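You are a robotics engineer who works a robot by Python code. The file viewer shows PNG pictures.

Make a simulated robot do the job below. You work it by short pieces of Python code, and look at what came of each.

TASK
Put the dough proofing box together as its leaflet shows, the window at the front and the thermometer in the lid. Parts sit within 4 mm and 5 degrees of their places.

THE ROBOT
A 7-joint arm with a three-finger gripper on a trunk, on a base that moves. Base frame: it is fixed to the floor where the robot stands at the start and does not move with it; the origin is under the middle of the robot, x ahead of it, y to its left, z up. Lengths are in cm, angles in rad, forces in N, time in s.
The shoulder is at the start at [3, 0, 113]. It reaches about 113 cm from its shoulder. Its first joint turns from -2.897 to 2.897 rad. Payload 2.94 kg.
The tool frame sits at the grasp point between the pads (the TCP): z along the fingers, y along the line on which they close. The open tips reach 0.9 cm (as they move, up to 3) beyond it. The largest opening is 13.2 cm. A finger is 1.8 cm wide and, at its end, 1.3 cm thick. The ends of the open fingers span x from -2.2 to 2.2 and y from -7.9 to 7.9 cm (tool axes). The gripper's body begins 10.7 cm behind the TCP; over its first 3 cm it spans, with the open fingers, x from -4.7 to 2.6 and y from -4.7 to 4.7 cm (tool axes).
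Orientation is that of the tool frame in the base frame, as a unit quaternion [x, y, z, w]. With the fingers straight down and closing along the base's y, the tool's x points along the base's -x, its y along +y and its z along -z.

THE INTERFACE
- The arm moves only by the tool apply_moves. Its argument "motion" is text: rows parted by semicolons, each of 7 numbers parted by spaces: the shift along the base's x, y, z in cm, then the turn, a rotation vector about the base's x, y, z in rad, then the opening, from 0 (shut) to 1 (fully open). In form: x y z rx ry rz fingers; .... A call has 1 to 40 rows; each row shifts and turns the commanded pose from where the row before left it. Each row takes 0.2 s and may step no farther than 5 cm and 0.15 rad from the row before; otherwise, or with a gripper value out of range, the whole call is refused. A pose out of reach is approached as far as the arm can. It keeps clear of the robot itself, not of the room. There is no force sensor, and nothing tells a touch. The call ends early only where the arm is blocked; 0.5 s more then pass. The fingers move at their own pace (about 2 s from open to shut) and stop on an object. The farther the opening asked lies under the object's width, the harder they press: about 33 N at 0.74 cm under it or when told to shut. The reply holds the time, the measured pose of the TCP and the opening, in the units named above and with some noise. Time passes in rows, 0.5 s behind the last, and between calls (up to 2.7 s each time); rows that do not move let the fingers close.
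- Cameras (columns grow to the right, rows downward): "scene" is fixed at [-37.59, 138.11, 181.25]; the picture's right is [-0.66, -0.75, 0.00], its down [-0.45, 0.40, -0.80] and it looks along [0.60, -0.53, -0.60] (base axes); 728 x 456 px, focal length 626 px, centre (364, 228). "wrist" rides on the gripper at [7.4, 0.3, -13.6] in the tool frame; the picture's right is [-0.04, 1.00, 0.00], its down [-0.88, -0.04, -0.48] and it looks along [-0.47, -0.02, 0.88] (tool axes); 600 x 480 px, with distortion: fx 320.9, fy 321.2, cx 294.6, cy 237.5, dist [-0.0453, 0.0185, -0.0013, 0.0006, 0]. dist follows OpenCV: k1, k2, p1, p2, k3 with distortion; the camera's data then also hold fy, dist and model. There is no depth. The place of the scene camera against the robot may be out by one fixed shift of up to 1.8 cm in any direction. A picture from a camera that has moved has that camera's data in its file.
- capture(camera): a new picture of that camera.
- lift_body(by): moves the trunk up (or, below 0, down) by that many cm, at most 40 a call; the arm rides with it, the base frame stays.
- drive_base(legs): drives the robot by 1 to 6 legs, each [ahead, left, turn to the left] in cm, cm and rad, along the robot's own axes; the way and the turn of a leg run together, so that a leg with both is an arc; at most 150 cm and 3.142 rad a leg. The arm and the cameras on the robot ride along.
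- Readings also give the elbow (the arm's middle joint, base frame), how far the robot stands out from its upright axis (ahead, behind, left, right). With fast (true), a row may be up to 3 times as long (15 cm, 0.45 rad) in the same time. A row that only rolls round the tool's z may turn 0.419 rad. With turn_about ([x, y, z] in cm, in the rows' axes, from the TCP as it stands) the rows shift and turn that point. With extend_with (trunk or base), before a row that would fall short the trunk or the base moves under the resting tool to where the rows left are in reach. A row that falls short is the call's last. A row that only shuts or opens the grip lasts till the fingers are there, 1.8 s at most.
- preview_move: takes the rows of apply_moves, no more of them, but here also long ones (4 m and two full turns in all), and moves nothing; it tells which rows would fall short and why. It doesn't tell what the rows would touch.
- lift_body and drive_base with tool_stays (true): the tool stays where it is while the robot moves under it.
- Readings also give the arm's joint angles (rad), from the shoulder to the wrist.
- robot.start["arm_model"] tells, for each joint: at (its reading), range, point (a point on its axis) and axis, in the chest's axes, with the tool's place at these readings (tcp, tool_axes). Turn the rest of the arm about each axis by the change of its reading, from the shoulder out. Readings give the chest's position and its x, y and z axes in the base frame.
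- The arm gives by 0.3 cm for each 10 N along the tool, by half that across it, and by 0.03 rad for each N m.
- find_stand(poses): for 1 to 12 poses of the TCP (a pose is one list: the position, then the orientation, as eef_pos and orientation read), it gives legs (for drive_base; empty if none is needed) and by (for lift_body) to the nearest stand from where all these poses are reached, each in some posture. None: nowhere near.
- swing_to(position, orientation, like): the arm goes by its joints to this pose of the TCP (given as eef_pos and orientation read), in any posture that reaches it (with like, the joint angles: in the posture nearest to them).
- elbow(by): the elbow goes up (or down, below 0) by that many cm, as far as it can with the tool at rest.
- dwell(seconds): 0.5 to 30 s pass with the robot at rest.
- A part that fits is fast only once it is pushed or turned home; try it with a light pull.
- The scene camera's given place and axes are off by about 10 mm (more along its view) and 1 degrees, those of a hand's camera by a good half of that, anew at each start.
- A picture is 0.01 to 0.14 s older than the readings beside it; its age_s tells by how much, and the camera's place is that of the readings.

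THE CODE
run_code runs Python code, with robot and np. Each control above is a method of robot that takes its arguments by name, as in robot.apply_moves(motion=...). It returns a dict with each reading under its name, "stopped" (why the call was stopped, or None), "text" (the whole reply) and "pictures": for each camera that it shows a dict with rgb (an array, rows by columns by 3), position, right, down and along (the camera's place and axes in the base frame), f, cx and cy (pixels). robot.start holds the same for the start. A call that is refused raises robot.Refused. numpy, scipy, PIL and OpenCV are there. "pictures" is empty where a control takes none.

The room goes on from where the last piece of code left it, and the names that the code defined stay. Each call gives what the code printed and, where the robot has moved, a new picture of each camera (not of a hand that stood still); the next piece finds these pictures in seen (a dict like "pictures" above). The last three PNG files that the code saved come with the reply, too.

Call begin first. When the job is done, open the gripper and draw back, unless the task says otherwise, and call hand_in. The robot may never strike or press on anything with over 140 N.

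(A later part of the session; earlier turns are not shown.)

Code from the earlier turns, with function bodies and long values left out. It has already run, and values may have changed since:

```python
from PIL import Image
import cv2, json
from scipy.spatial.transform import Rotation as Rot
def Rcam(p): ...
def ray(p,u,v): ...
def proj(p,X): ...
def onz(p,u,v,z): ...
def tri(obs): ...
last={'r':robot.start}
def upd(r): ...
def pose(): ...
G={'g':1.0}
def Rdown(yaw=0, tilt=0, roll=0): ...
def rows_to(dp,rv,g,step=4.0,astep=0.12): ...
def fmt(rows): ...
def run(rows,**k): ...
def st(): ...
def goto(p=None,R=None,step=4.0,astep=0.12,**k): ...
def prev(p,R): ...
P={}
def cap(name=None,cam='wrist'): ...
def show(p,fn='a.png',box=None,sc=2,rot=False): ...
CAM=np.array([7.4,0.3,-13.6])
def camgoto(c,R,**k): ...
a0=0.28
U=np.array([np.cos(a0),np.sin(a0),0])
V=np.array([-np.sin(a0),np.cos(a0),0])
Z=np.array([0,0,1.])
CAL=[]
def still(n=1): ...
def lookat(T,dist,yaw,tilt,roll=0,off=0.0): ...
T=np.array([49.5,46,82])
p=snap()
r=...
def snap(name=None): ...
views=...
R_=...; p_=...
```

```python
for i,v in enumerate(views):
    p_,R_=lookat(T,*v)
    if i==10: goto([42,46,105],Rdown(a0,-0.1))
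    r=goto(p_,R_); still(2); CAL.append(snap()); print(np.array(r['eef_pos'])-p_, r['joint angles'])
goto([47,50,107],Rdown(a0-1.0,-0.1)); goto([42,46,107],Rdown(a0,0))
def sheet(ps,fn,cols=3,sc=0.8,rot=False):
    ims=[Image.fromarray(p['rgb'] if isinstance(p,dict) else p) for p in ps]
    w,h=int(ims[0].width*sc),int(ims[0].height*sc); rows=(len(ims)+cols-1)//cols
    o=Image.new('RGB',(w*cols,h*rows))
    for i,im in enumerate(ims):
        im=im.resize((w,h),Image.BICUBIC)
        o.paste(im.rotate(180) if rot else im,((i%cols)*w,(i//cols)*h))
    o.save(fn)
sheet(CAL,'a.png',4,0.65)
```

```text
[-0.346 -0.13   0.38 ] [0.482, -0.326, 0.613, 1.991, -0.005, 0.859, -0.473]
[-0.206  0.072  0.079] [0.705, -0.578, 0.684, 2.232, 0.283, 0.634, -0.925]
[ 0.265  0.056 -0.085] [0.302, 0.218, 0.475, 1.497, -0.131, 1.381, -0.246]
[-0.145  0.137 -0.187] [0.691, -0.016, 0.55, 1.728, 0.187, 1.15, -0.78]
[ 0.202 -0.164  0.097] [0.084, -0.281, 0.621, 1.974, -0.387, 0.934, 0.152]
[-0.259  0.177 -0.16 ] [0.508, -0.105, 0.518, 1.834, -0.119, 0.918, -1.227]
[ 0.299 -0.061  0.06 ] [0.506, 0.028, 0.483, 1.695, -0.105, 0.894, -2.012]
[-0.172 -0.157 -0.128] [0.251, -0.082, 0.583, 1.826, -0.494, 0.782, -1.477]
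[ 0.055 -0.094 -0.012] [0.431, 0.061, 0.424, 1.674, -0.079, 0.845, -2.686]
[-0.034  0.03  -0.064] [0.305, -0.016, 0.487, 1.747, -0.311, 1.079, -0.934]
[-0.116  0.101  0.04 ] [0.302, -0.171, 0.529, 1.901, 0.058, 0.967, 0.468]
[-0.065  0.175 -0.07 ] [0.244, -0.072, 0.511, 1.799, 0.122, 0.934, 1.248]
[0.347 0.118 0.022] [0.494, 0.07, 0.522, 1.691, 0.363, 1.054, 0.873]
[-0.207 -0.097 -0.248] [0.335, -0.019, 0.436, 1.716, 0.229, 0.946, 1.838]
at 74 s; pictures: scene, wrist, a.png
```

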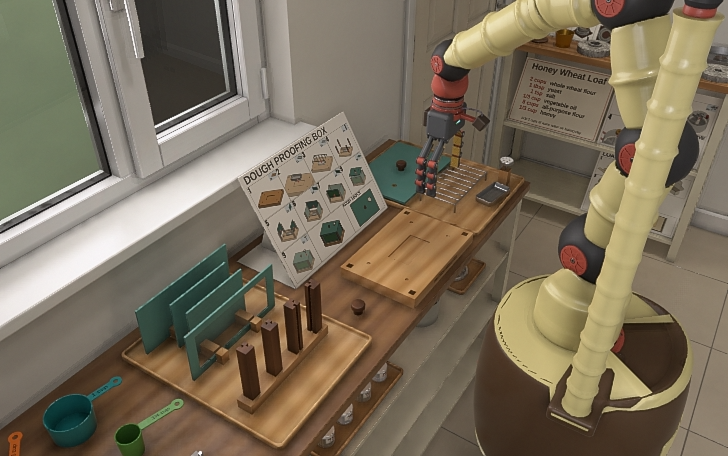

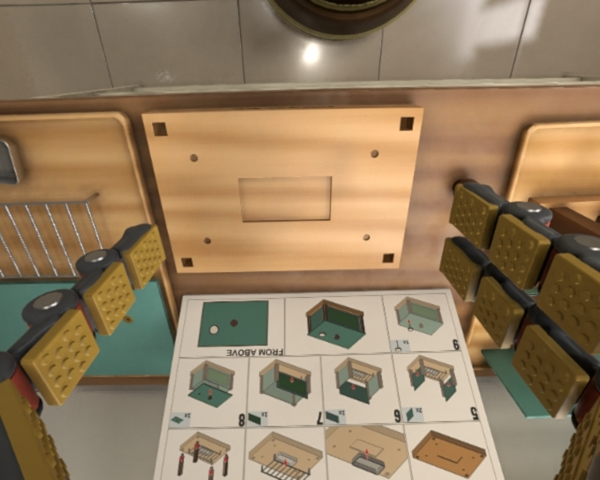

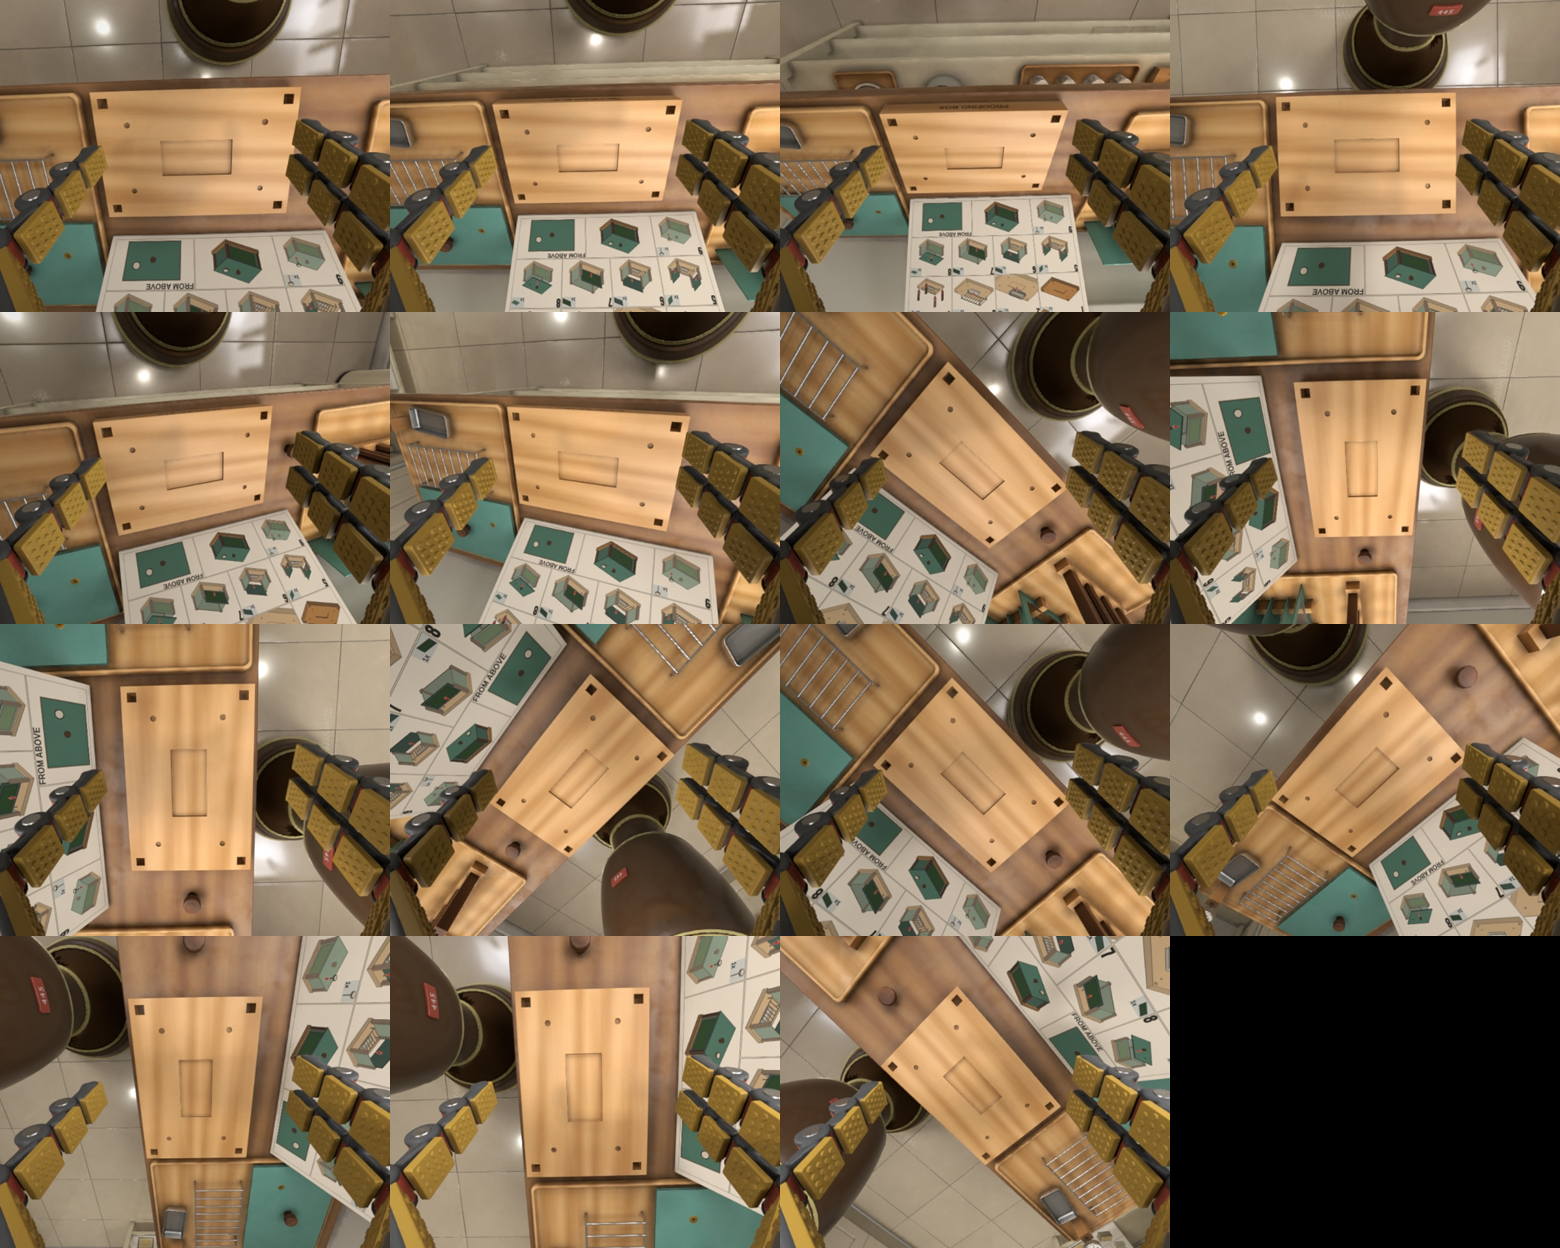

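```python
from scipy import ndimage as ndi
from scipy.optimize import least_squares
px0=[(157,159),(444,151),(427,315),(181,320),(195,192),(407,187),(400,289),(207,293)]
X0=np.array([onz(CAL[0],u,v,82) for u,v in px0])
def blob(p,uv,rad=14,sc=4):
    u,v=int(round(uv[0])),int(round(uv[1]))
    if u<rad or v<rad or u>599-rad or v>479-rad: return None
    g=p['rgb'][v-rad:v+rad+1,u-rad:u+rad+1,0].astype(np.float32)
    g=cv2.resize(g,None,fx=sc,fy=sc,interpolation=cv2.INTER_CUBIC)
    bg=np.percentile(g,65)
    m=g<bg*0.80
    lab,n=ndi.label(m); best=None
    for i in range(1,n+1):
        mm=lab==i
        if mm[0].any() or mm[-1].any() or mm[:,0].any() or mm[:,-1].any() or mm.sum()<10*sc*sc: continue
        mm=ndi.binary_fill_holes(mm)
        # refine with a local threshold
        cy,cx=ndi.center_of_mass(mm); d=np.hypot(cx-g.shape[1]/2,cy-g.shape[0]/2)
        if best is None or d<best[0]: best=(d,mm)
    if best is None: return None
    mm=best[1]; ring=ndi.binary_dilation(mm,iterations=2*sc)&~ndi.binary_dilation(mm,iterations=sc)
    bg=np.median(g[ring])
    # coverage = depth below background over the local inner depth
    near=ndi.binary_dilation(mm,iterations=sc)
    gi=ndi.minimum_filter(np.where(near,g,255),size=3*sc+1)
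    cov=np.clip((bg-g)/np.maximum(bg-gi,20),0,1); m2=(cov>0.5)&near
    m2=ndi.binary_fill_holes(m2|ndi.binary_erosion(mm,iterations=sc))
    cy,cx=ndi.center_of_mass(m2)
    return np.array([u-rad+(cx+0.5)/sc-0.5,v-rad+(cy+0.5)/sc-0.5])
obs=[]
for i,p in enumerate(CAL):
    uv=proj(p,X0)
    for j in range(8):
        b=blob(p,uv[j],rad=16)
        if b is not None: obs.append((i,j,b))
print(len(obs))
# nominal mount from the data
M=[(p['tR'].inv().apply(p['position']-p['tp']),(p['tR'].inv()*Rot.from_matrix(Rcam(p))).as_rotvec()) for p in CAL]
print(np.mean([m[0] for m in M],0),np.std([m[0] for m in M],0),np.mean([m[1] for m in M],0),np.std([m[1] for m in M],0))
def corr(p,c):
    q=dict(p); R=Rcam(p); q['position']=p['position']+R@c[:3]; R2=R@Rot.from_rotvec(c[3:6]).as_matrix()
    q['right'],q['down'],q['along']=R2.T
    if len(c)>6:
        q['f']=p['f']*(1+c[6])
        if 'fy' in p: q['fy']=p['fy']*(1+c[6])
    return q
def res(x,nc=6):
    c=x[:nc];X=x[nc:].reshape(-1,3); qs=[corr(p,c) for p in CAL]
    return np.concatenate([proj(qs[i],X[j])[0]-b for i,j,b in obs])
f=least_squares(res,np.r_[np.zeros(6),X0.ravel()],loss='soft_l1',f_scale=0.5)
print(f.x[:6],np.degrees(f.x[3:6]));XH=f.x[6:].reshape(-1,3);print(XH)
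e=f.fun.reshape(-1,2);print('rms',e.std(0))
for i in range(len(CAL)):
    ee=np.array([e[k] for k,o in enumerate(obs) if o[0]==i]);print(i,len(ee),ee.mean(0),ee.std(0))
```

```text
116
[  7.345   0.323 -13.677] [0.11  0.103 0.07 ] [-0.383 -0.4    1.578] [0.002 0.001 0.002]
[-0.495 -0.16   0.864  0.003  0.007  0.004] [0.182 0.39  0.22 ]
[[44.872 30.932 82.442]
 [37.727 57.97  82.458]
 [54.989 62.526 82.418]
 [62.108 35.467 82.434]
 [47.246 35.028 82.437]
 [41.813 55.593 82.446]
 [52.603 58.445 82.408]
 [58.036 37.861 82.438]]
rms [0.575 0.61 ]
0 8 [-0.033  0.804] [0.163 0.229]
1 8 [ 0.237 -0.759] [0.119 0.161]
2 8 [-0.044 -0.429] [0.062 0.208]
3 8 [-0.047 -0.086] [0.15  0.086]
4 8 [-0.955 -1.325] [0.103 0.099]
5 8 [-0.143  0.617] [0.088 0.132]
6 7 [-0.196  0.494] [0.156 0.176]
7 8 [0.171 0.374] [0.069 0.086]
8 8 [-0.715 -0.468] [0.168 0.146]
9 8 [0.187 0.355] [0.072 0.075]
10 8 [ 1.663 -0.317] [0.097 0.074]
11 7 [0.262 0.33 ] [0.068 0.057]
12 7 [-0.076  0.801] [0.109 0.081]
13 8 [ 0.364 -0.35 ] [0.058 0.08 ]
14 7 [-0.24  -0.174] [0.113 0.114]
at 74 s; pictures: none, as the robot has not moved
```

```python
m0=np.mean([m[0] for m in M],0); r0=Rot.from_rotvec(np.mean([m[1] for m in M],0))
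def fromtool(p,c,tp=None,tR=None):
    tp=p['tp'] if tp is None else tp; tR=p['tR'] if tR is None else tR
    q=dict(p); q['position']=tp+tR.apply(m0); q['right'],q['down'],q['along']=(tR*r0).as_matrix().T
    return corr(q,c)
def res2(x,nc=6):
    c=x[:nc];X=x[nc:].reshape(-1,3); qs=[fromtool(p,c) for p in CAL]
    return np.concatenate([proj(qs[i],X[j])[0]-b for i,j,b in obs])
f2=least_squares(res2,np.r_[np.zeros(6),X0.ravel()],loss='soft_l1',f_scale=0.5)
print(f2.x[:6],np.degrees(f2.x[3:6]));print(f2.x[6:].reshape(-1,3))
e=f2.fun.reshape(-1,2);print('rms',e.std(0))
for i in range(len(CAL)):
    ee=np.array([e[k] for k,o in enumerate(obs) if o[0]==i]);print(i,len(ee),ee.mean(0),ee.std(0),M[i][0]-m0)
for i in range(4):
    p=snap(); print(p['position'],p['along'],p['age_s'],blob(p,proj(corr(p,f.x[:6]),XH[0])[0]))
for i in range(4):
    r=still(); print(r['eef_pos'],r['orientation'],r['joint angles']); p=snap(); print('  ',p['position'],p['along'],blob(p,proj(corr(p,f.x[:6]),XH[0])[0]))
```

```text
[-0.648 -0.181  1.418  0.003  0.011 -0.002] [ 0.194  0.605 -0.115]
[[44.952 31.09  82.476]
 [37.742 57.672 82.429]
 [54.706 62.226 82.492]
 [61.852 35.663 82.495]
 [47.264 35.139 82.482]
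 [41.789 55.344 82.451]
 [52.393 58.211 82.464]
 [57.846 38.003 82.522]]
rms [0.511 0.506]
0 8 [-0.22  -0.654] [0.115 0.138] [0.102 0.046 0.106]
1 8 [-0.003  0.092] [0.086 0.1  ] [-0.196 -0.045 -0.043]
2 8 [0.03  0.595] [0.032 0.153] [-0.08  -0.06  -0.061]
3 8 [-0.155  0.8  ] [0.254 0.218] [-0.144 -0.02  -0.025]
4 8 [ 0.458 -0.501] [0.267 0.113] [-0.033  0.118 -0.004]
5 8 [0.193 0.666] [0.091 0.123] [-0.005  0.056  0.041]
6 7 [-0.486 -0.758] [0.183 0.359] [ 0.098 -0.139  0.101]
7 8 [-0.17  -0.391] [0.173 0.255] [ 0.162 -0.172  0.022]
8 8 [0.177 0.47 ] [0.201 0.324] [-0.066 -0.078 -0.06 ]
9 8 [ 0.222 -0.294] [0.298 0.107] [ 0.205 -0.001  0.046]
10 8 [ 0.209 -0.039] [0.222 0.196] [-0.094 -0.101 -0.163]
11 7 [1.636 0.123] [0.189 0.203] [-0.013  0.157  0.023]
12 7 [-0.173 -0.005] [0.187 0.171] [0.053 0.208 0.087]
13 8 [-0.497 -0.039] [0.153 0.158] [-0.063  0.008 -0.027]
14 7 [-0.207  0.085] [0.168 0.242] [ 0.076  0.025 -0.045]
[ 34.92  44.28 120.89] [ 0.46   0.117 -0.88 ] 0.05 [159.395 128.889]
[ 34.92  44.28 120.89] [ 0.46   0.117 -0.88 ] 0.05 [159.383 128.911]
[ 34.92  44.28 120.89] [ 0.46   0.117 -0.88 ] 0.05 [159.393 128.868]
[ 34.92  44.28 120.89] [ 0.46   0.117 -0.88 ] 0.05 [159.392 128.899]
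[42.0, 46.13, 107.16] [-0.14, 0.99, 0.001, -0.001] [0.398, -0.227, 0.501, 1.927, 0.005, 0.941, -0.4]
   [ 34.9   44.41 120.85] [ 0.459  0.114 -0.881] [159.549 129.513]
[41.97, 46.12, 107.18] [-0.139, 0.99, 0.002, -0.001] [0.398, -0.227, 0.501, 1.927, 0.005, 0.941, -0.398]
   [ 34.87  44.41 120.86] [ 0.459  0.114 -0.881] [159.675 129.83 ]
[41.98, 46.12, 107.17] [-0.139, 0.99, 0.002, -0.001] [0.398, -0.227, 0.501, 1.927, 0.005, 0.941, -0.398]
   [ 34.88  44.42 120.86] [ 0.459  0.114 -0.881] [159.617 129.83 ]
[41.97, 46.12, 107.17] [-0.139, 0.99, 0.002, -0.001] [0.398, -0.227, 0.501, 1.927, 0.005, 0.941, -0.398]
   [ 34.88  44.42 120.86] [ 0.459  0.114 -0.881] [159.603 129.828]
at 75 s; pictures: scene, wrist
```

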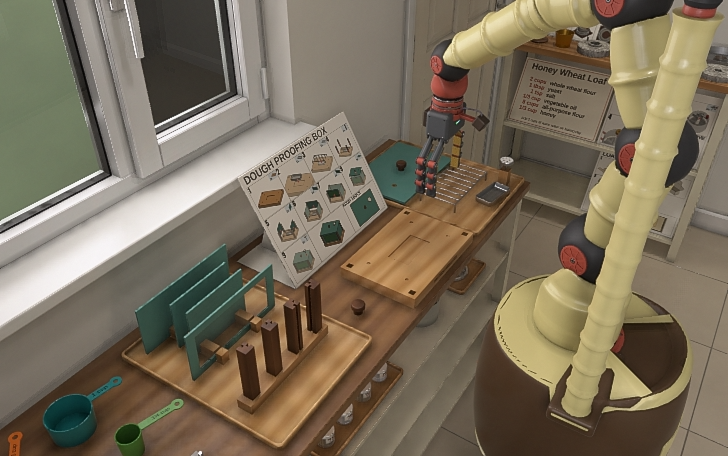

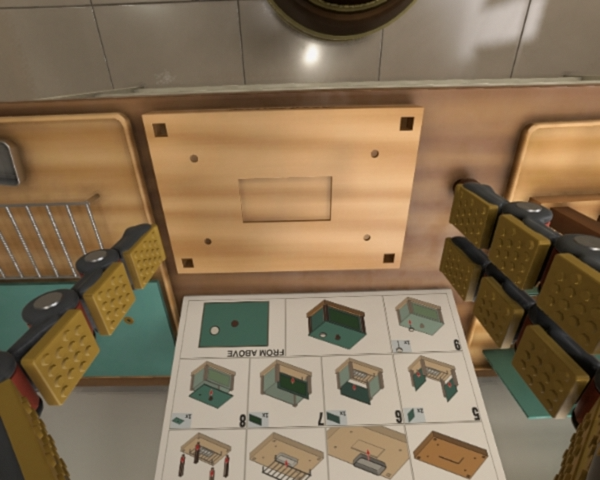

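```python
def uvz(u,v,z,o=np.array([49.9,46.7,0])): return o+U*u+V*v+Z*z
vs=[((-6,0,96),a0,-0.25),((-4,-8,94),a0,-0.3),((-4,8,94),a0,-0.3),((0,0,93),a0,-0.45),((-10,-14,106),a0,-0.2),((-10,14,108),a0,-0.2),((-12,0,120),a0,-0.2),((3,0,122),a0,-0.3),((-5,-22,124),a0,-0.2),((-5,22,124),a0,-0.2),((-20,0,112),a0,0),((-14,0,100),a0,0),((-4,0,100),a0,0),((0,-12,98),a0+1.57,0),((0,0,112),a0+1.57,-0.2),((0,-18,116),a0+1.57,0),((-6,0,110),a0,0),((0,12,100),a0-1.57,0),((0,0,112),a0-1.57,-0.2),((0,18,116),a0-1.57,0),((-6,0,110),a0,0)]
for (q,yw,tl) in vs:
    r=goto(uvz(*q),Rdown(yw,tl)); still(2); CAL.append(snap())
sheet(CAL[15:],'a.png',5,0.5)
```

```text
at 140 s; pictures: scene, wrist, a.png
```

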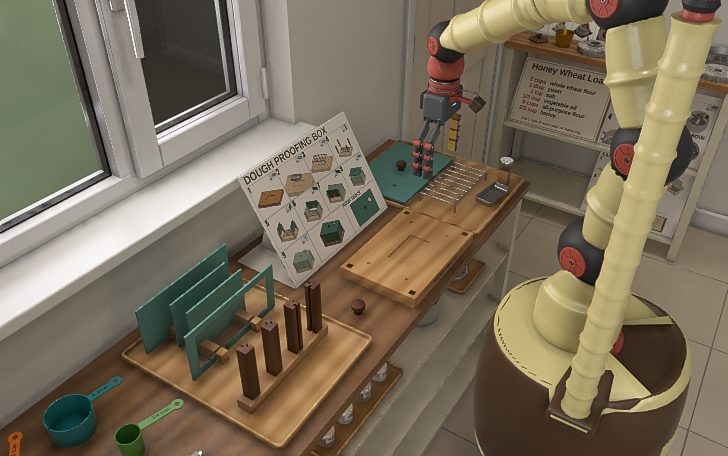

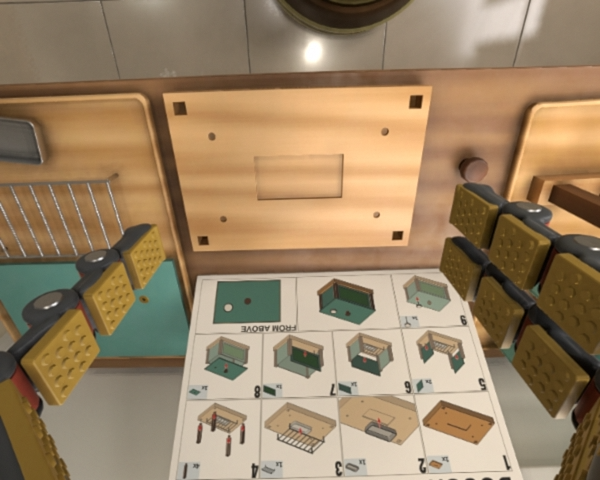

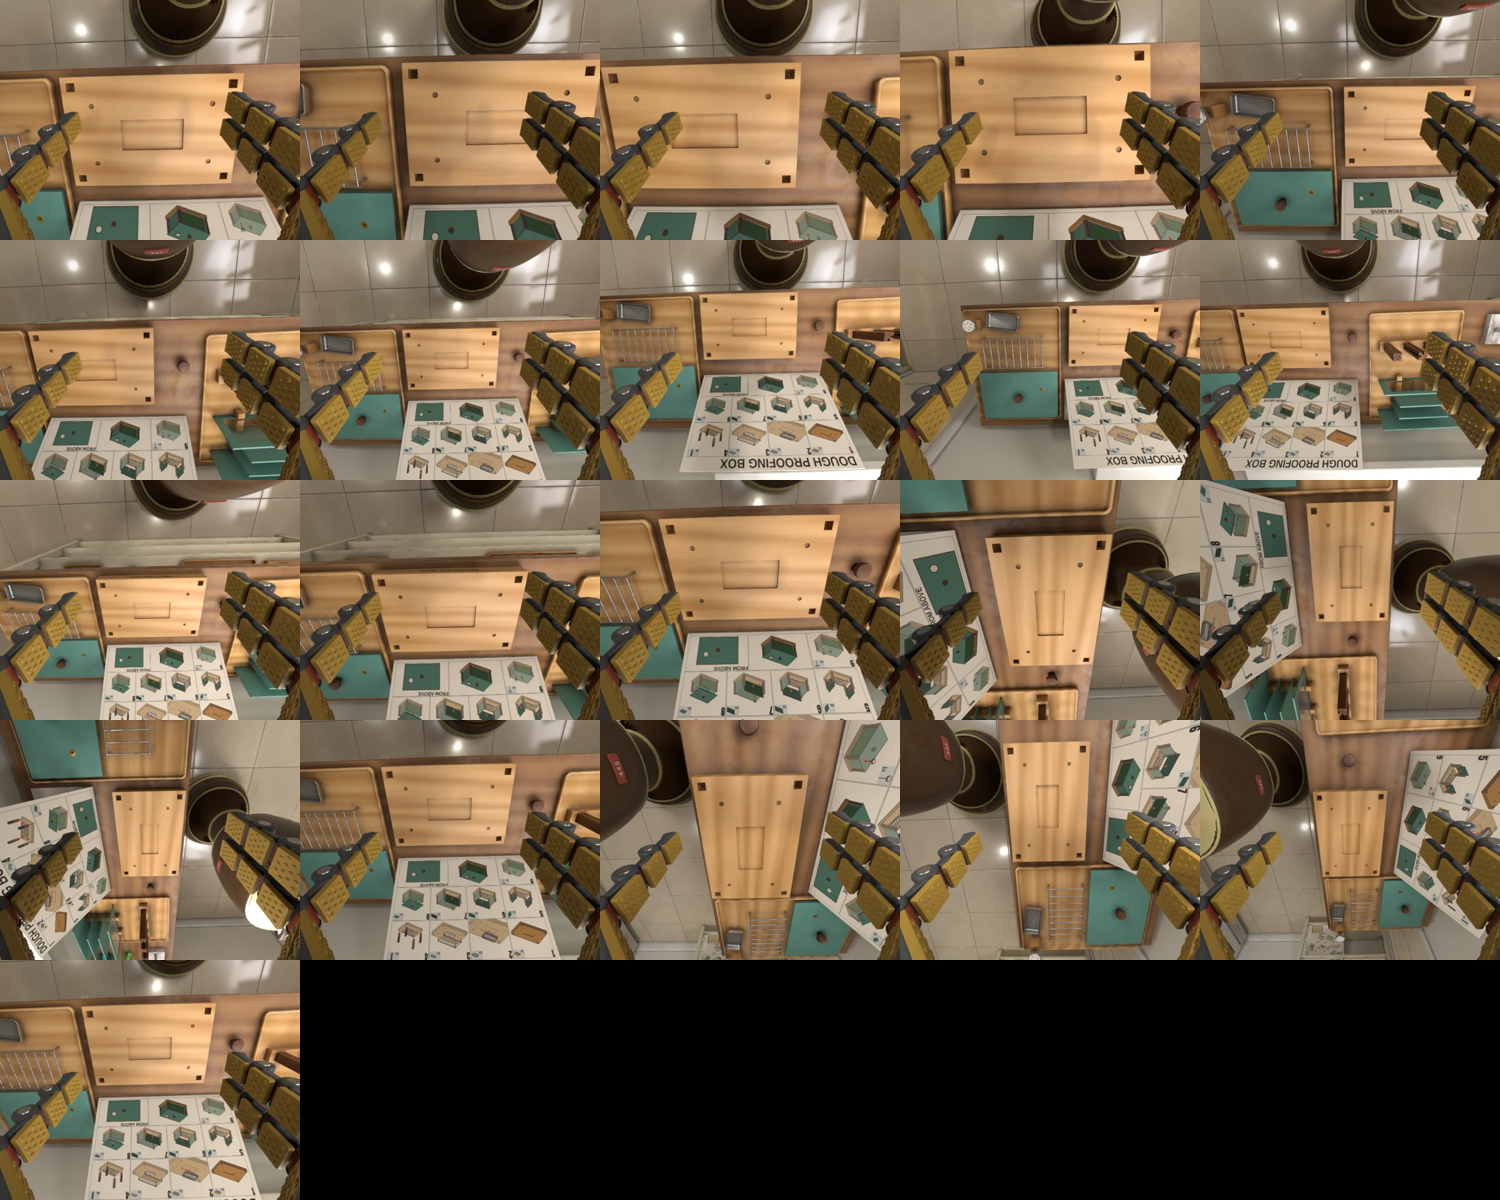

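```python
# finger mask for the open hand
FM=np.zeros((480,600),np.uint8)
cv2.fillPoly(FM,[np.array([(0,345),(20,295),(70,280),(75,250),(110,240),(135,218),(165,220),(172,262),(135,312),(105,355),(50,420),(75,480),(0,480)]),np.array([(445,178),(500,180),(555,200),(600,228),(600,480),(560,480),(555,425),(500,370),(432,285),(435,230)])],1)
obs=[]
for i,p in enumerate(CAL):
    q=corr(p,f.x[:6]); uv=proj(q,XH)
    for j in range(8):
        u,v=uv[j]
        if not(0<u<599 and 0<v<479) or FM[max(0,int(v)-10):int(v)+10,max(0,int(u)-10):int(u)+10].any(): continue
        d=np.linalg.norm(XH[j]-q['position']); rad=int((1.25 if j<4 else 0.8)*321/d)+5
        b=blob(p,uv[j],rad=rad)
        if b is not None and np.linalg.norm(b-uv[j])<4: obs.append((i,j,b))
print(len(obs))
SG=np.array([(-1,-1),(-1,1),(1,1),(1,-1)])
def holes(b):
    cx,cy,z,yw,a,bb,c,d=b[:8]; u=np.array([np.cos(yw),np.sin(yw),0]);v=np.array([-np.sin(yw),np.cos(yw),0]);o=np.array([cx,cy,z])
    return np.array([o+u*s[0]*a+v*s[1]*bb for s in SG]+[o+u*s[0]*c+v*s[1]*d for s in SG])
N=len(CAL)
OI=[[k for k,o in enumerate(obs) if o[0]==i] for i in range(N)]
def pdiff(q,q2):
    return q['position']-q2['position'],Rot.from_matrix(Rcam(q)@Rcam(q2).T).as_rotvec()
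def res3(x,parts=False):
    c=x[:6];X=holes(x[6:14]);dd=x[14:].reshape(-1,6);r1=[];r2=[];r3=[]
    for i,p in enumerate(CAL):
        qa=corr(p,c);qb=fromtool(p,c);q=corr(qa,dd[i])
        if OI[i]: r1.append((proj(q,X[[obs[k][1] for k in OI[i]]])-np.array([obs[k][2] for k in OI[i]])).ravel())
        r2.append(np.concatenate(pdiff(q,qa))); r3.append(np.concatenate(pdiff(q,qb)))
    if parts: return np.concatenate(r1),np.array(r2),np.array(r3)
    w=np.array([1/0.08]*3+[1/0.002]*3)
    return np.r_[np.concatenate(r1)/0.1,(np.array(r2)*w).ravel(),(np.array(r3)*w).ravel()]
x0=np.r_[f.x[:6],49.9,46.7,82.4,0.258,8.9,14,5.6,10.6,np.zeros(6*N)]
f3=least_squares(res3,x0,loss='soft_l1',f_scale=2,x_scale='jac',max_nfev=25)
print(f3.x[:6],np.degrees(f3.x[3:6]));print(f3.x[6:14])
a,b,c_=res3(f3.x,True);print(a.std(),b.std(0)*[1,1,1,1e3,1e3,1e3],c_.std(0)*[1,1,1,1e3,1e3,1e3])
sd=np.sqrt(np.diag(np.linalg.inv(f3.jac.T@f3.jac)))[:14];print(sd)
```

```text
260
[-0.445 -0.207  1.441  0.003  0.005  0.003] [0.174 0.307 0.155]
[49.882 46.678 82.368  0.259  8.797 13.792  5.5   10.491]
0.08678159454572143 [0.059 0.048 0.047 1.041 0.99  1.009] [0.061 0.057 0.055 1.025 0.928 1.278]
[0.025 0.03  0.082 0.    0.001 0.001 0.016 0.015 0.072 0.001 0.009 0.014 0.006 0.011]
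at 140 s; pictures: none, as the robot has not moved
```

```python
CC=f3.x[:6].copy(); BB=f3.x[6:14].copy(); BB[4:8]=[8.8,13.8,5.5,10.5]
a0=BB[3]; U=np.array([np.cos(a0),np.sin(a0),0]);V=np.array([-np.sin(a0),np.cos(a0),0]); O=np.array([BB[0],BB[1],0]); ZB=BB[2]
RB=np.array([U,V,Z]).T
def W(u,v=None,z=None):
    b=np.array(u,float) if v is None else np.array([u,v,z],float)
    return O+b@RB.T
def B(X): return (np.array(X,float)-O)@RB
def camfix(p):
    qa=corr(p,CC);qb=fromtool(p,CC); dp,dr=pdiff(qb,qa); q=dict(qa)
    q['position']=qa['position']+dp/2; q['right'],q['down'],q['along']=(Rot.from_rotvec(dr/2).as_matrix()@Rcam(qa)).T
    return q
# camera in the tool frame
_q=fromtool(CAL[0],CC,np.zeros(3),Rot.identity()); CAM=_q['position'].copy(); RTC=Rot.from_matrix(Rcam(_q)); print(CAM,Rcam(_q))
def toolof(q):
    R=Rot.from_matrix(Rcam(q))*RTC.inv(); return q['position']-R.apply(CAM),R
def look(name=None,n=2):
    still(n); q=camfix(snap())
    if name: P[name]=q
    return q
def RD(yaw=0,tilt=0,roll=0): return Rdown(a0+yaw,tilt,roll)
def ortho(q,z,ur,vr,fn=None,ppc=30,grid=1,marks=None):
    # picture up = +u, picture left = +v
    us=np.arange(ur[1],ur[0],-1/ppc); vs=np.arange(vr[1],vr[0],-1/ppc)
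    VV,UU=np.meshgrid(vs,us); X=W(np.c_[UU.ravel(),VV.ravel(),np.full(UU.size,z)])
    uv=proj(q,X).reshape(UU.shape+(2,)).astype(np.float32)
    im=cv2.remap(np.ascontiguousarray(q['rgb']),uv[...,0],uv[...,1],cv2.INTER_CUBIC)
    if grid:
        for u in np.arange(np.ceil(ur[0]/grid)*grid,ur[1],grid):
            y=int(round((ur[1]-u)*ppc)); cv2.line(im,(0,y),(8,y),(255,255,0),1); cv2.putText(im,'%g'%u,(10,y+4),0,0.4,(255,255,0),1)
            for v in np.arange(np.ceil(vr[0]/grid)*grid,vr[1],grid):
                x=int(round((vr[1]-v)*ppc)); cv2.circle(im,(x,y),1,(0,255,255),-1)
        for v in np.arange(np.ceil(vr[0]/grid)*grid,vr[1],grid):
            x=int(round((vr[1]-v)*ppc)); cv2.line(im,(x,0),(x,8),(255,255,0),1); cv2.putText(im,'%g'%v,(x-12,20),0,0.4,(255,255,0),1)
    if fn: Image.fromarray(im).save(fn)
    return im
goto(W(-3,-25,106),RD(0,-0.4)); goto(W(0,-31,100),RD(0,-0.45)); q=look('r1'); show(q,'a.png',sc=2.3,rot=True)
goto(W(-8,-36,100),RD(0,-0.3)); q=look('r2'); show(q,'b.png',sc=2.3,rot=True)
goto(W(10,-36,102),RD(0,-0.3)); q=look('r3'); show(q,'c.png',sc=2.3,rot=True)
st()
```

```text
[  6.861  -0.144 -12.311] [[-0.043 -0.88  -0.473]
 [ 0.999 -0.041 -0.015]
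 [-0.006 -0.473  0.881]]
t 148.4 pos [68.74, 14.69, 102.23] q [-0.129, 0.98, -0.019, -0.148] open 13.2 J [0.707, 0.977, 0.106, 0.667, -0.188, 1.618, -0.674]
at 148 s; pictures: scene, wrist, a.png, b.png, c.png
```

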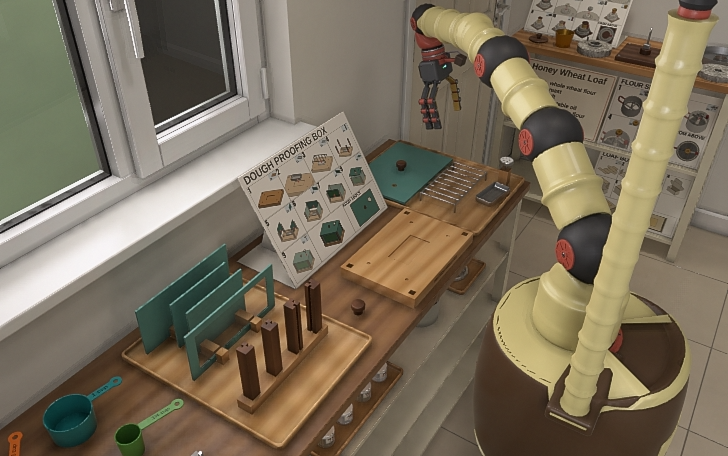

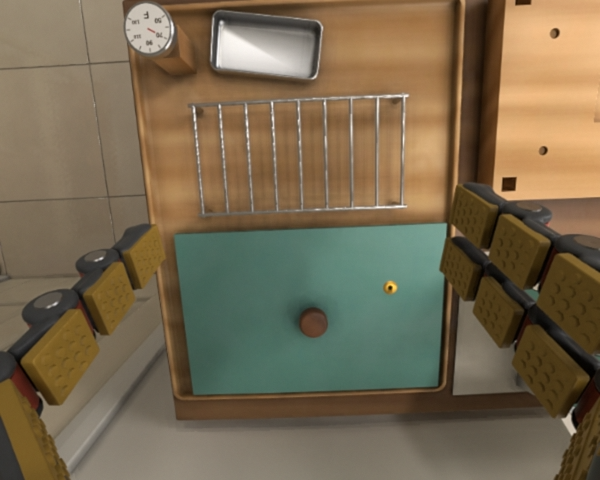

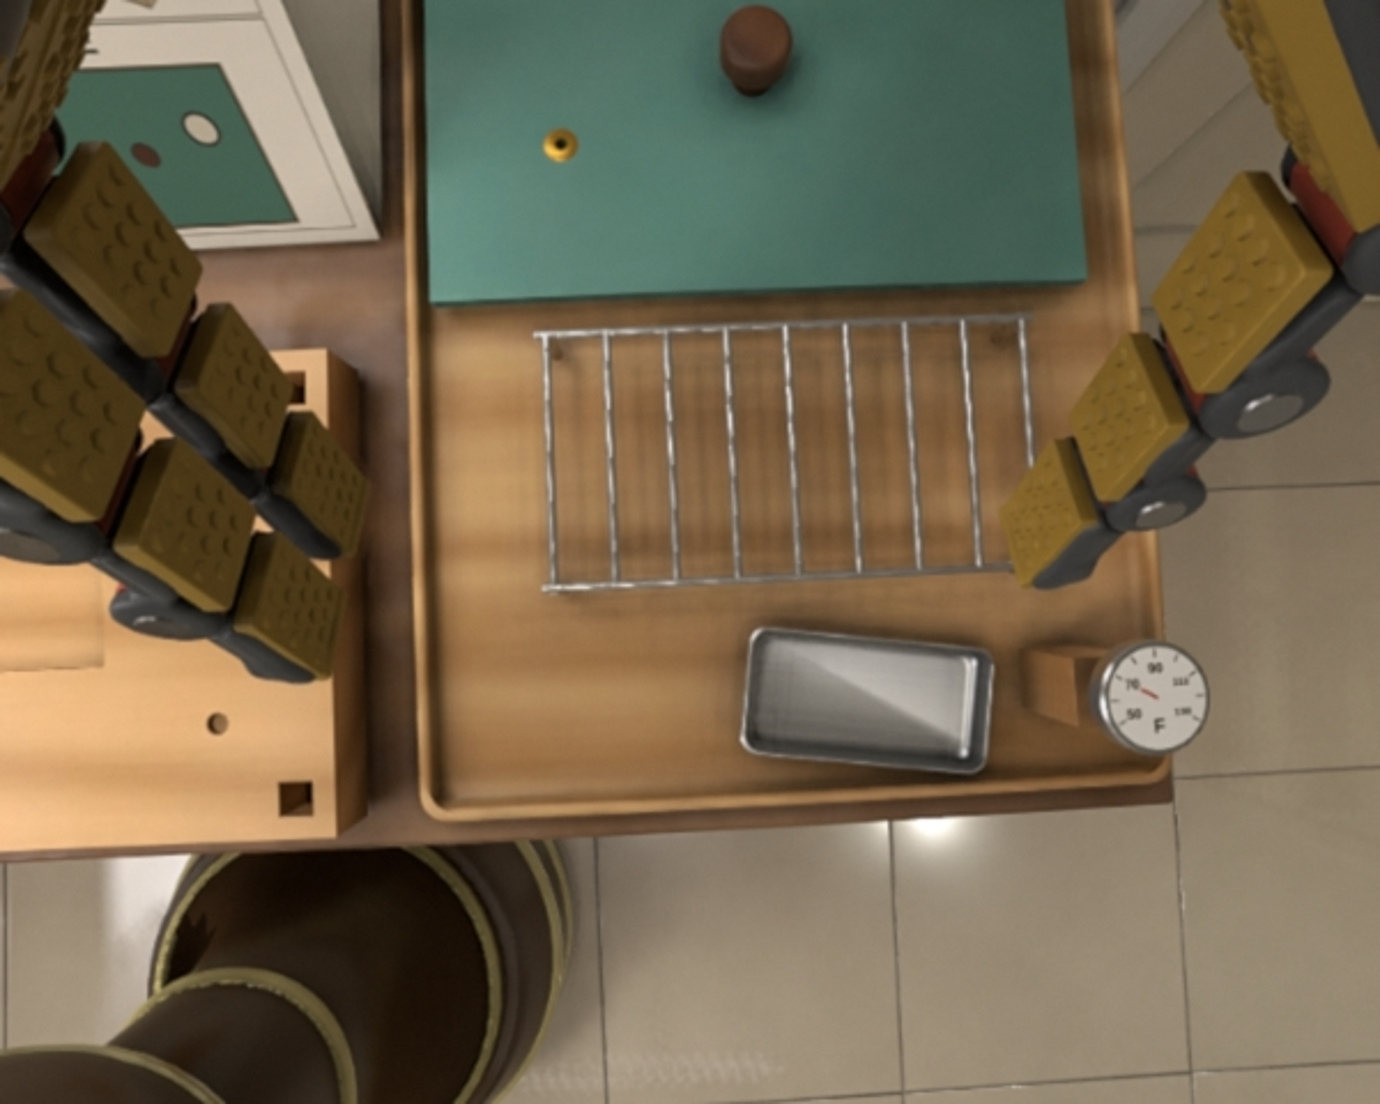

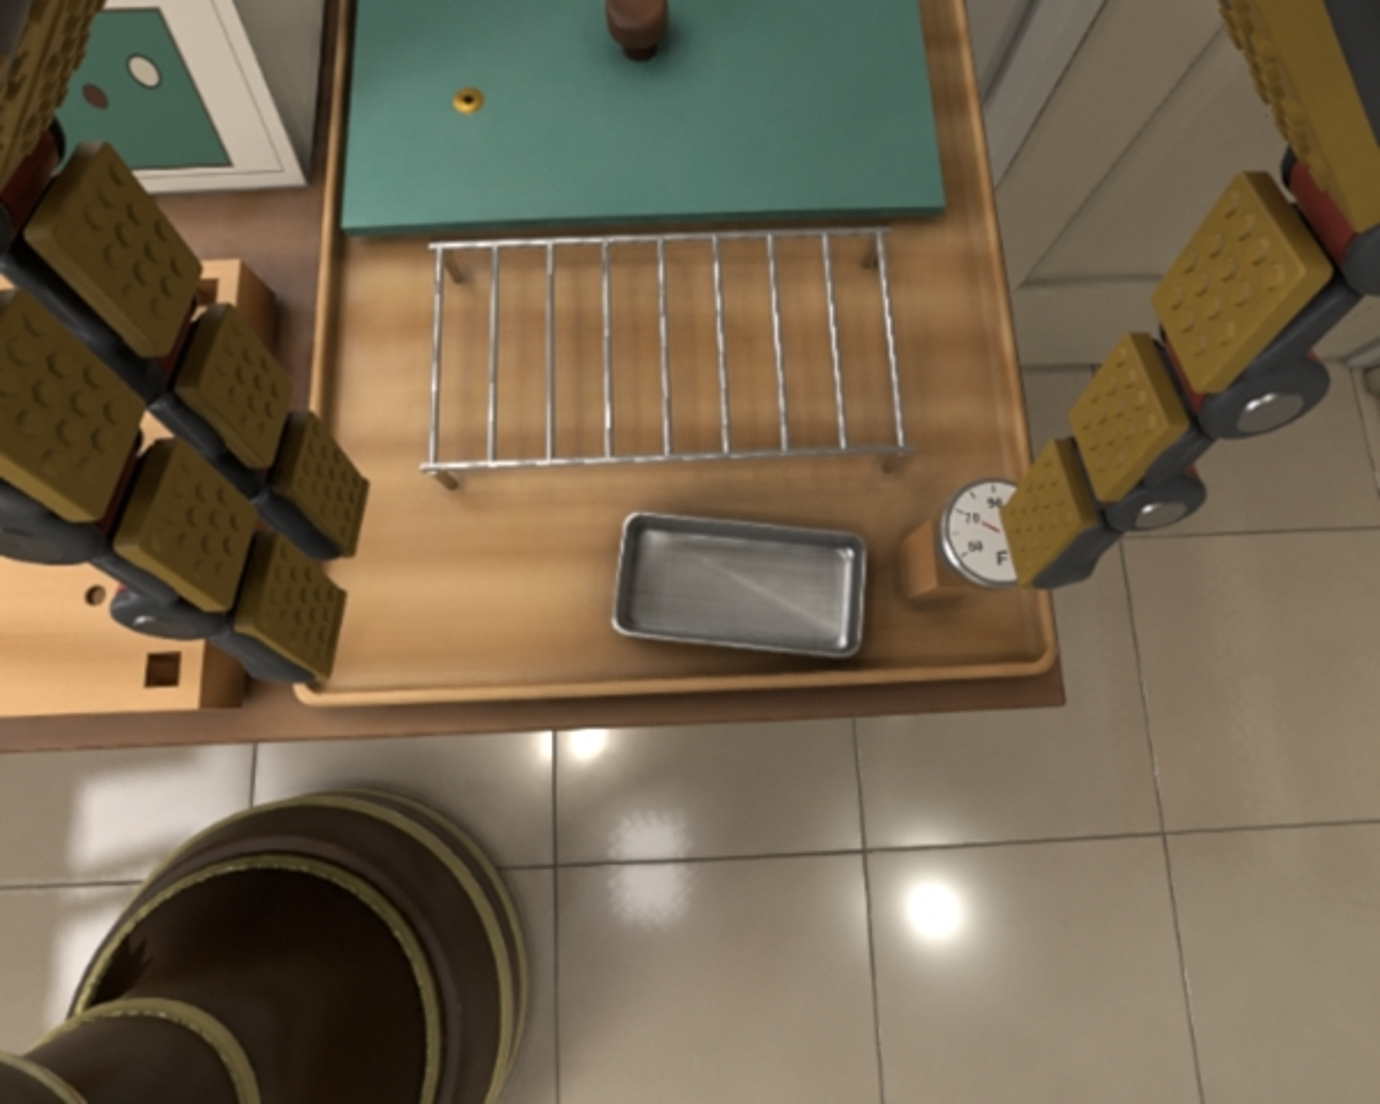

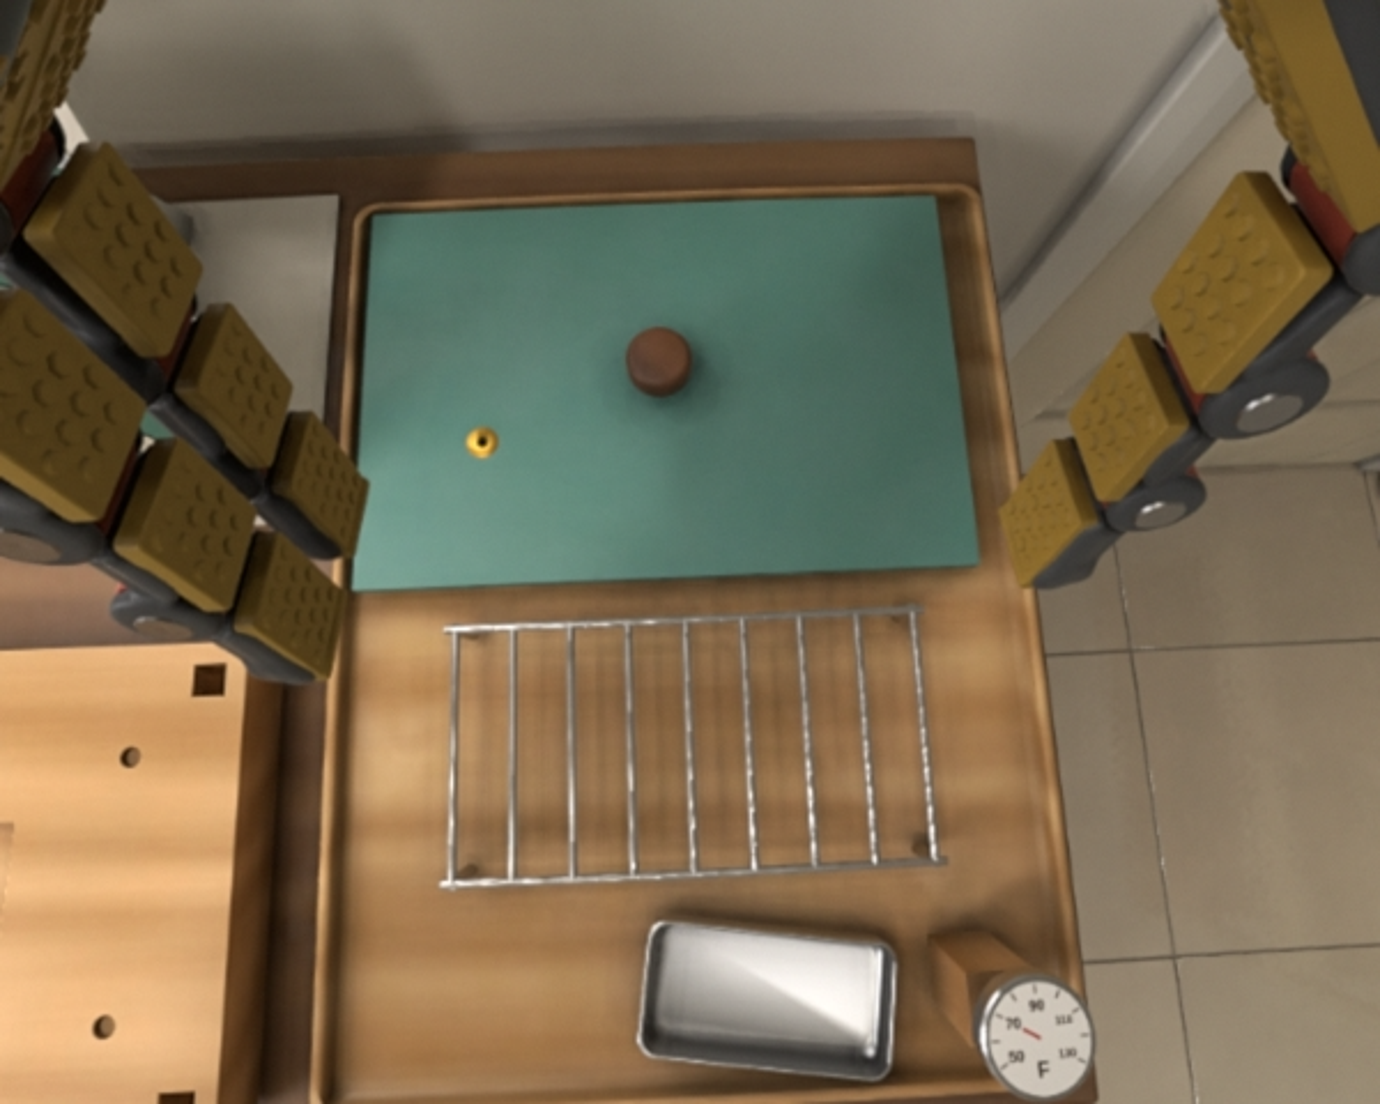

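```python
def un(X,Y,sc=2.3): return 599.5-(X+0.5)/sc,479.5-(Y+0.5)/sc
def T3(name,sc=2.3,**k):
    X,e=tri([(P[n],*un(*xy,sc)) for n,xy in k.items()]); print(name,B(X),e); return B(X)
T3('rack FL',r1=(547,335),r2=(440,246),r3=(455,630));T3('rack FR',r1=(1022,319),r2=(882,231),r3=(913,609))
T3('rack NL',r1=(554,589),r2=(432,468),r3=(452,885));T3('rack NR',r2=(903,451),r3=(936,861))
T3('lid NL',r1=(430,303),r2=(342,229),r3=(352,590));T3('lid NR',r1=(1087,279),r2=(946,208),r3=(980,564))
T3('hole',r1=(561,145),r2=(468,100),r3=(482,441));T3('knob',r1=(755,40),r3=(659,358))
T3('thermo',r1=(1155,697),r2=(997,531),r3=(1039,1039))
T3('tray FL',r1=(756,633),r2=(629,517),r3=(655,926));T3('tray NL',r1=(746,747),r2=(617,629),r3=(642,1051));T3('tray FR',r1=(989,653),r2=(863,539),r3=(893,946));T3('tray NR',r1=(982,769),r2=(856,653),r3=(886,1076))
T3('counter NR',r1=(1173,800),r2=(1065,704))
T3('foot FL',r1=(560,355),r2=(459,279),r3=(478,634));T3('foot NL',r2=(453,485),r3=(473,873))
T3('sq',r1=(296,799),r2=(162,670))
ims=[ortho(P[n],81.9,(-12,0),(-46,-28),ppc=40) for n in('r1','r2','r3')]
ims.append(ortho(CAL[18],ZB,(-6,6),(-9,9),ppc=40))
sheet(ims,'a.png',2,1)
```

```text
rack FL [ 10.723 -25.109  82.337] [0.03, 0.01, 0.04]
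rack FR [ 10.839 -46.191  82.175] [0.06, 0.04, 0.05]
rack NL [ -0.295 -25.097  82.237] [0.04, 0.03, 0.01]
rack NR [ -0.22  -46.174  82.082] [0.01, 0.01]
lid NL [ 13.038 -19.509  80.727] [0.0, 0.03, 0.03]
lid NR [ 13.092 -50.089  80.803] [0.03, 0.03, 0.0]
hole [ 20.304 -25.735  80.858] [0.03, 0.02, 0.02]
knob [ 23.255 -34.783  83.322] [0.03, 0.03]
thermo [ -5.231 -47.654  87.536] [0.02, 0.01, 0.02]
tray FL [ -2.604 -33.736  81.148] [0.05, 0.02, 0.03]
tray NL [ -7.621 -33.065  81.163] [0.02, 0.03, 0.03]
tray FR [ -3.988 -44.266  80.936] [0.07, 0.04, 0.03]
tray NR [ -9.088 -43.491  81.246] [0.04, 0.01, 0.03]
counter NR [-11.721 -53.647  78.973] [0.02, 0.02]
foot FL [ 10.796 -25.182  79.359] [0.01, 0.08, 0.08]
foot NL [ -0.331 -25.273  79.766] [0.01, 0.01]
sq [ -8.75  -13.793  82.261] [0.04, 0.04]
at 148 s; pictures: a.png
```

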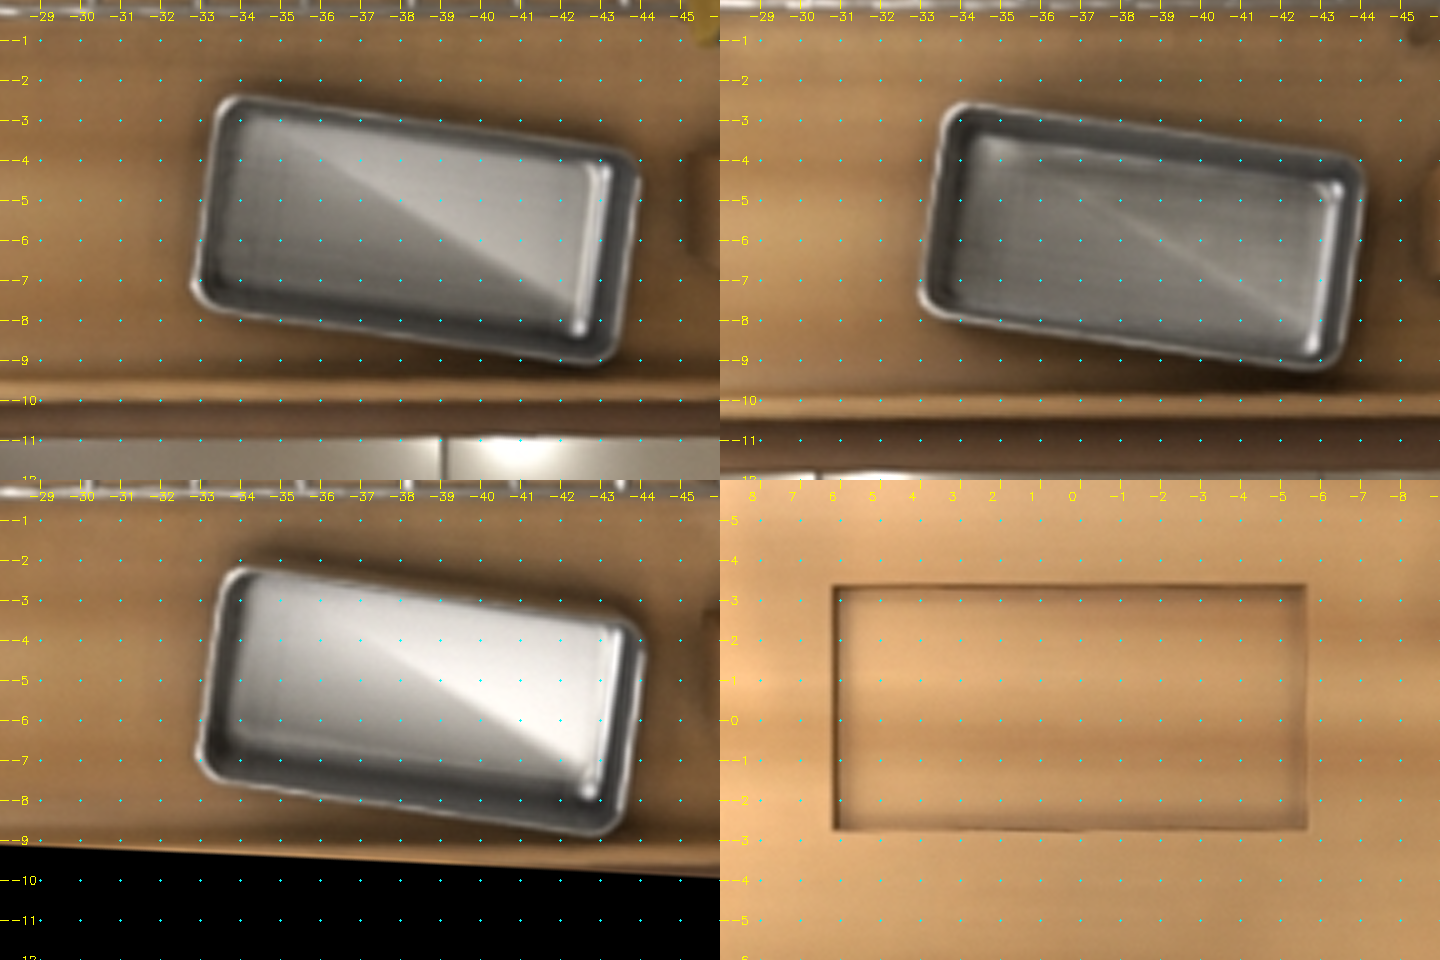

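```python
def grip(g,n=2):
    G['g']=g; r=upd(robot.apply_moves(motion=fmt([[0]*6+[g]]*n))); return r['opening']
goto(W(-16,-25,104),RD(0,-0.6))
FG=[]
for g in (1,0.85,0.6,0.42,0.3,0.18,0.05,0):
    o=grip(g,3); q=look(); FG.append((g,last['r']['opening'],q)); print(g,o,last['r']['opening'],last['r']['t'])
sheet([x[2]['rgb'][130:430,100:520] for x in FG[:4]],'a.png',2,2)
sheet([x[2]['rgb'][130:430,100:520] for x in FG[4:]],'b.png',2,2)
```

```text
1 13.2 13.2 151.6
0.85 11.23 11.23 153.5
0.6 7.87 7.87 155.6
0.42 5.46 5.46 157.5
0.3 4.01 4.01 159.4
0.18 2.42 2.42 161.1
0.05 0.57 0.57 163.0
0 0.0 0.0 164.7
at 165 s; pictures: scene, wrist, a.png, b.png
```

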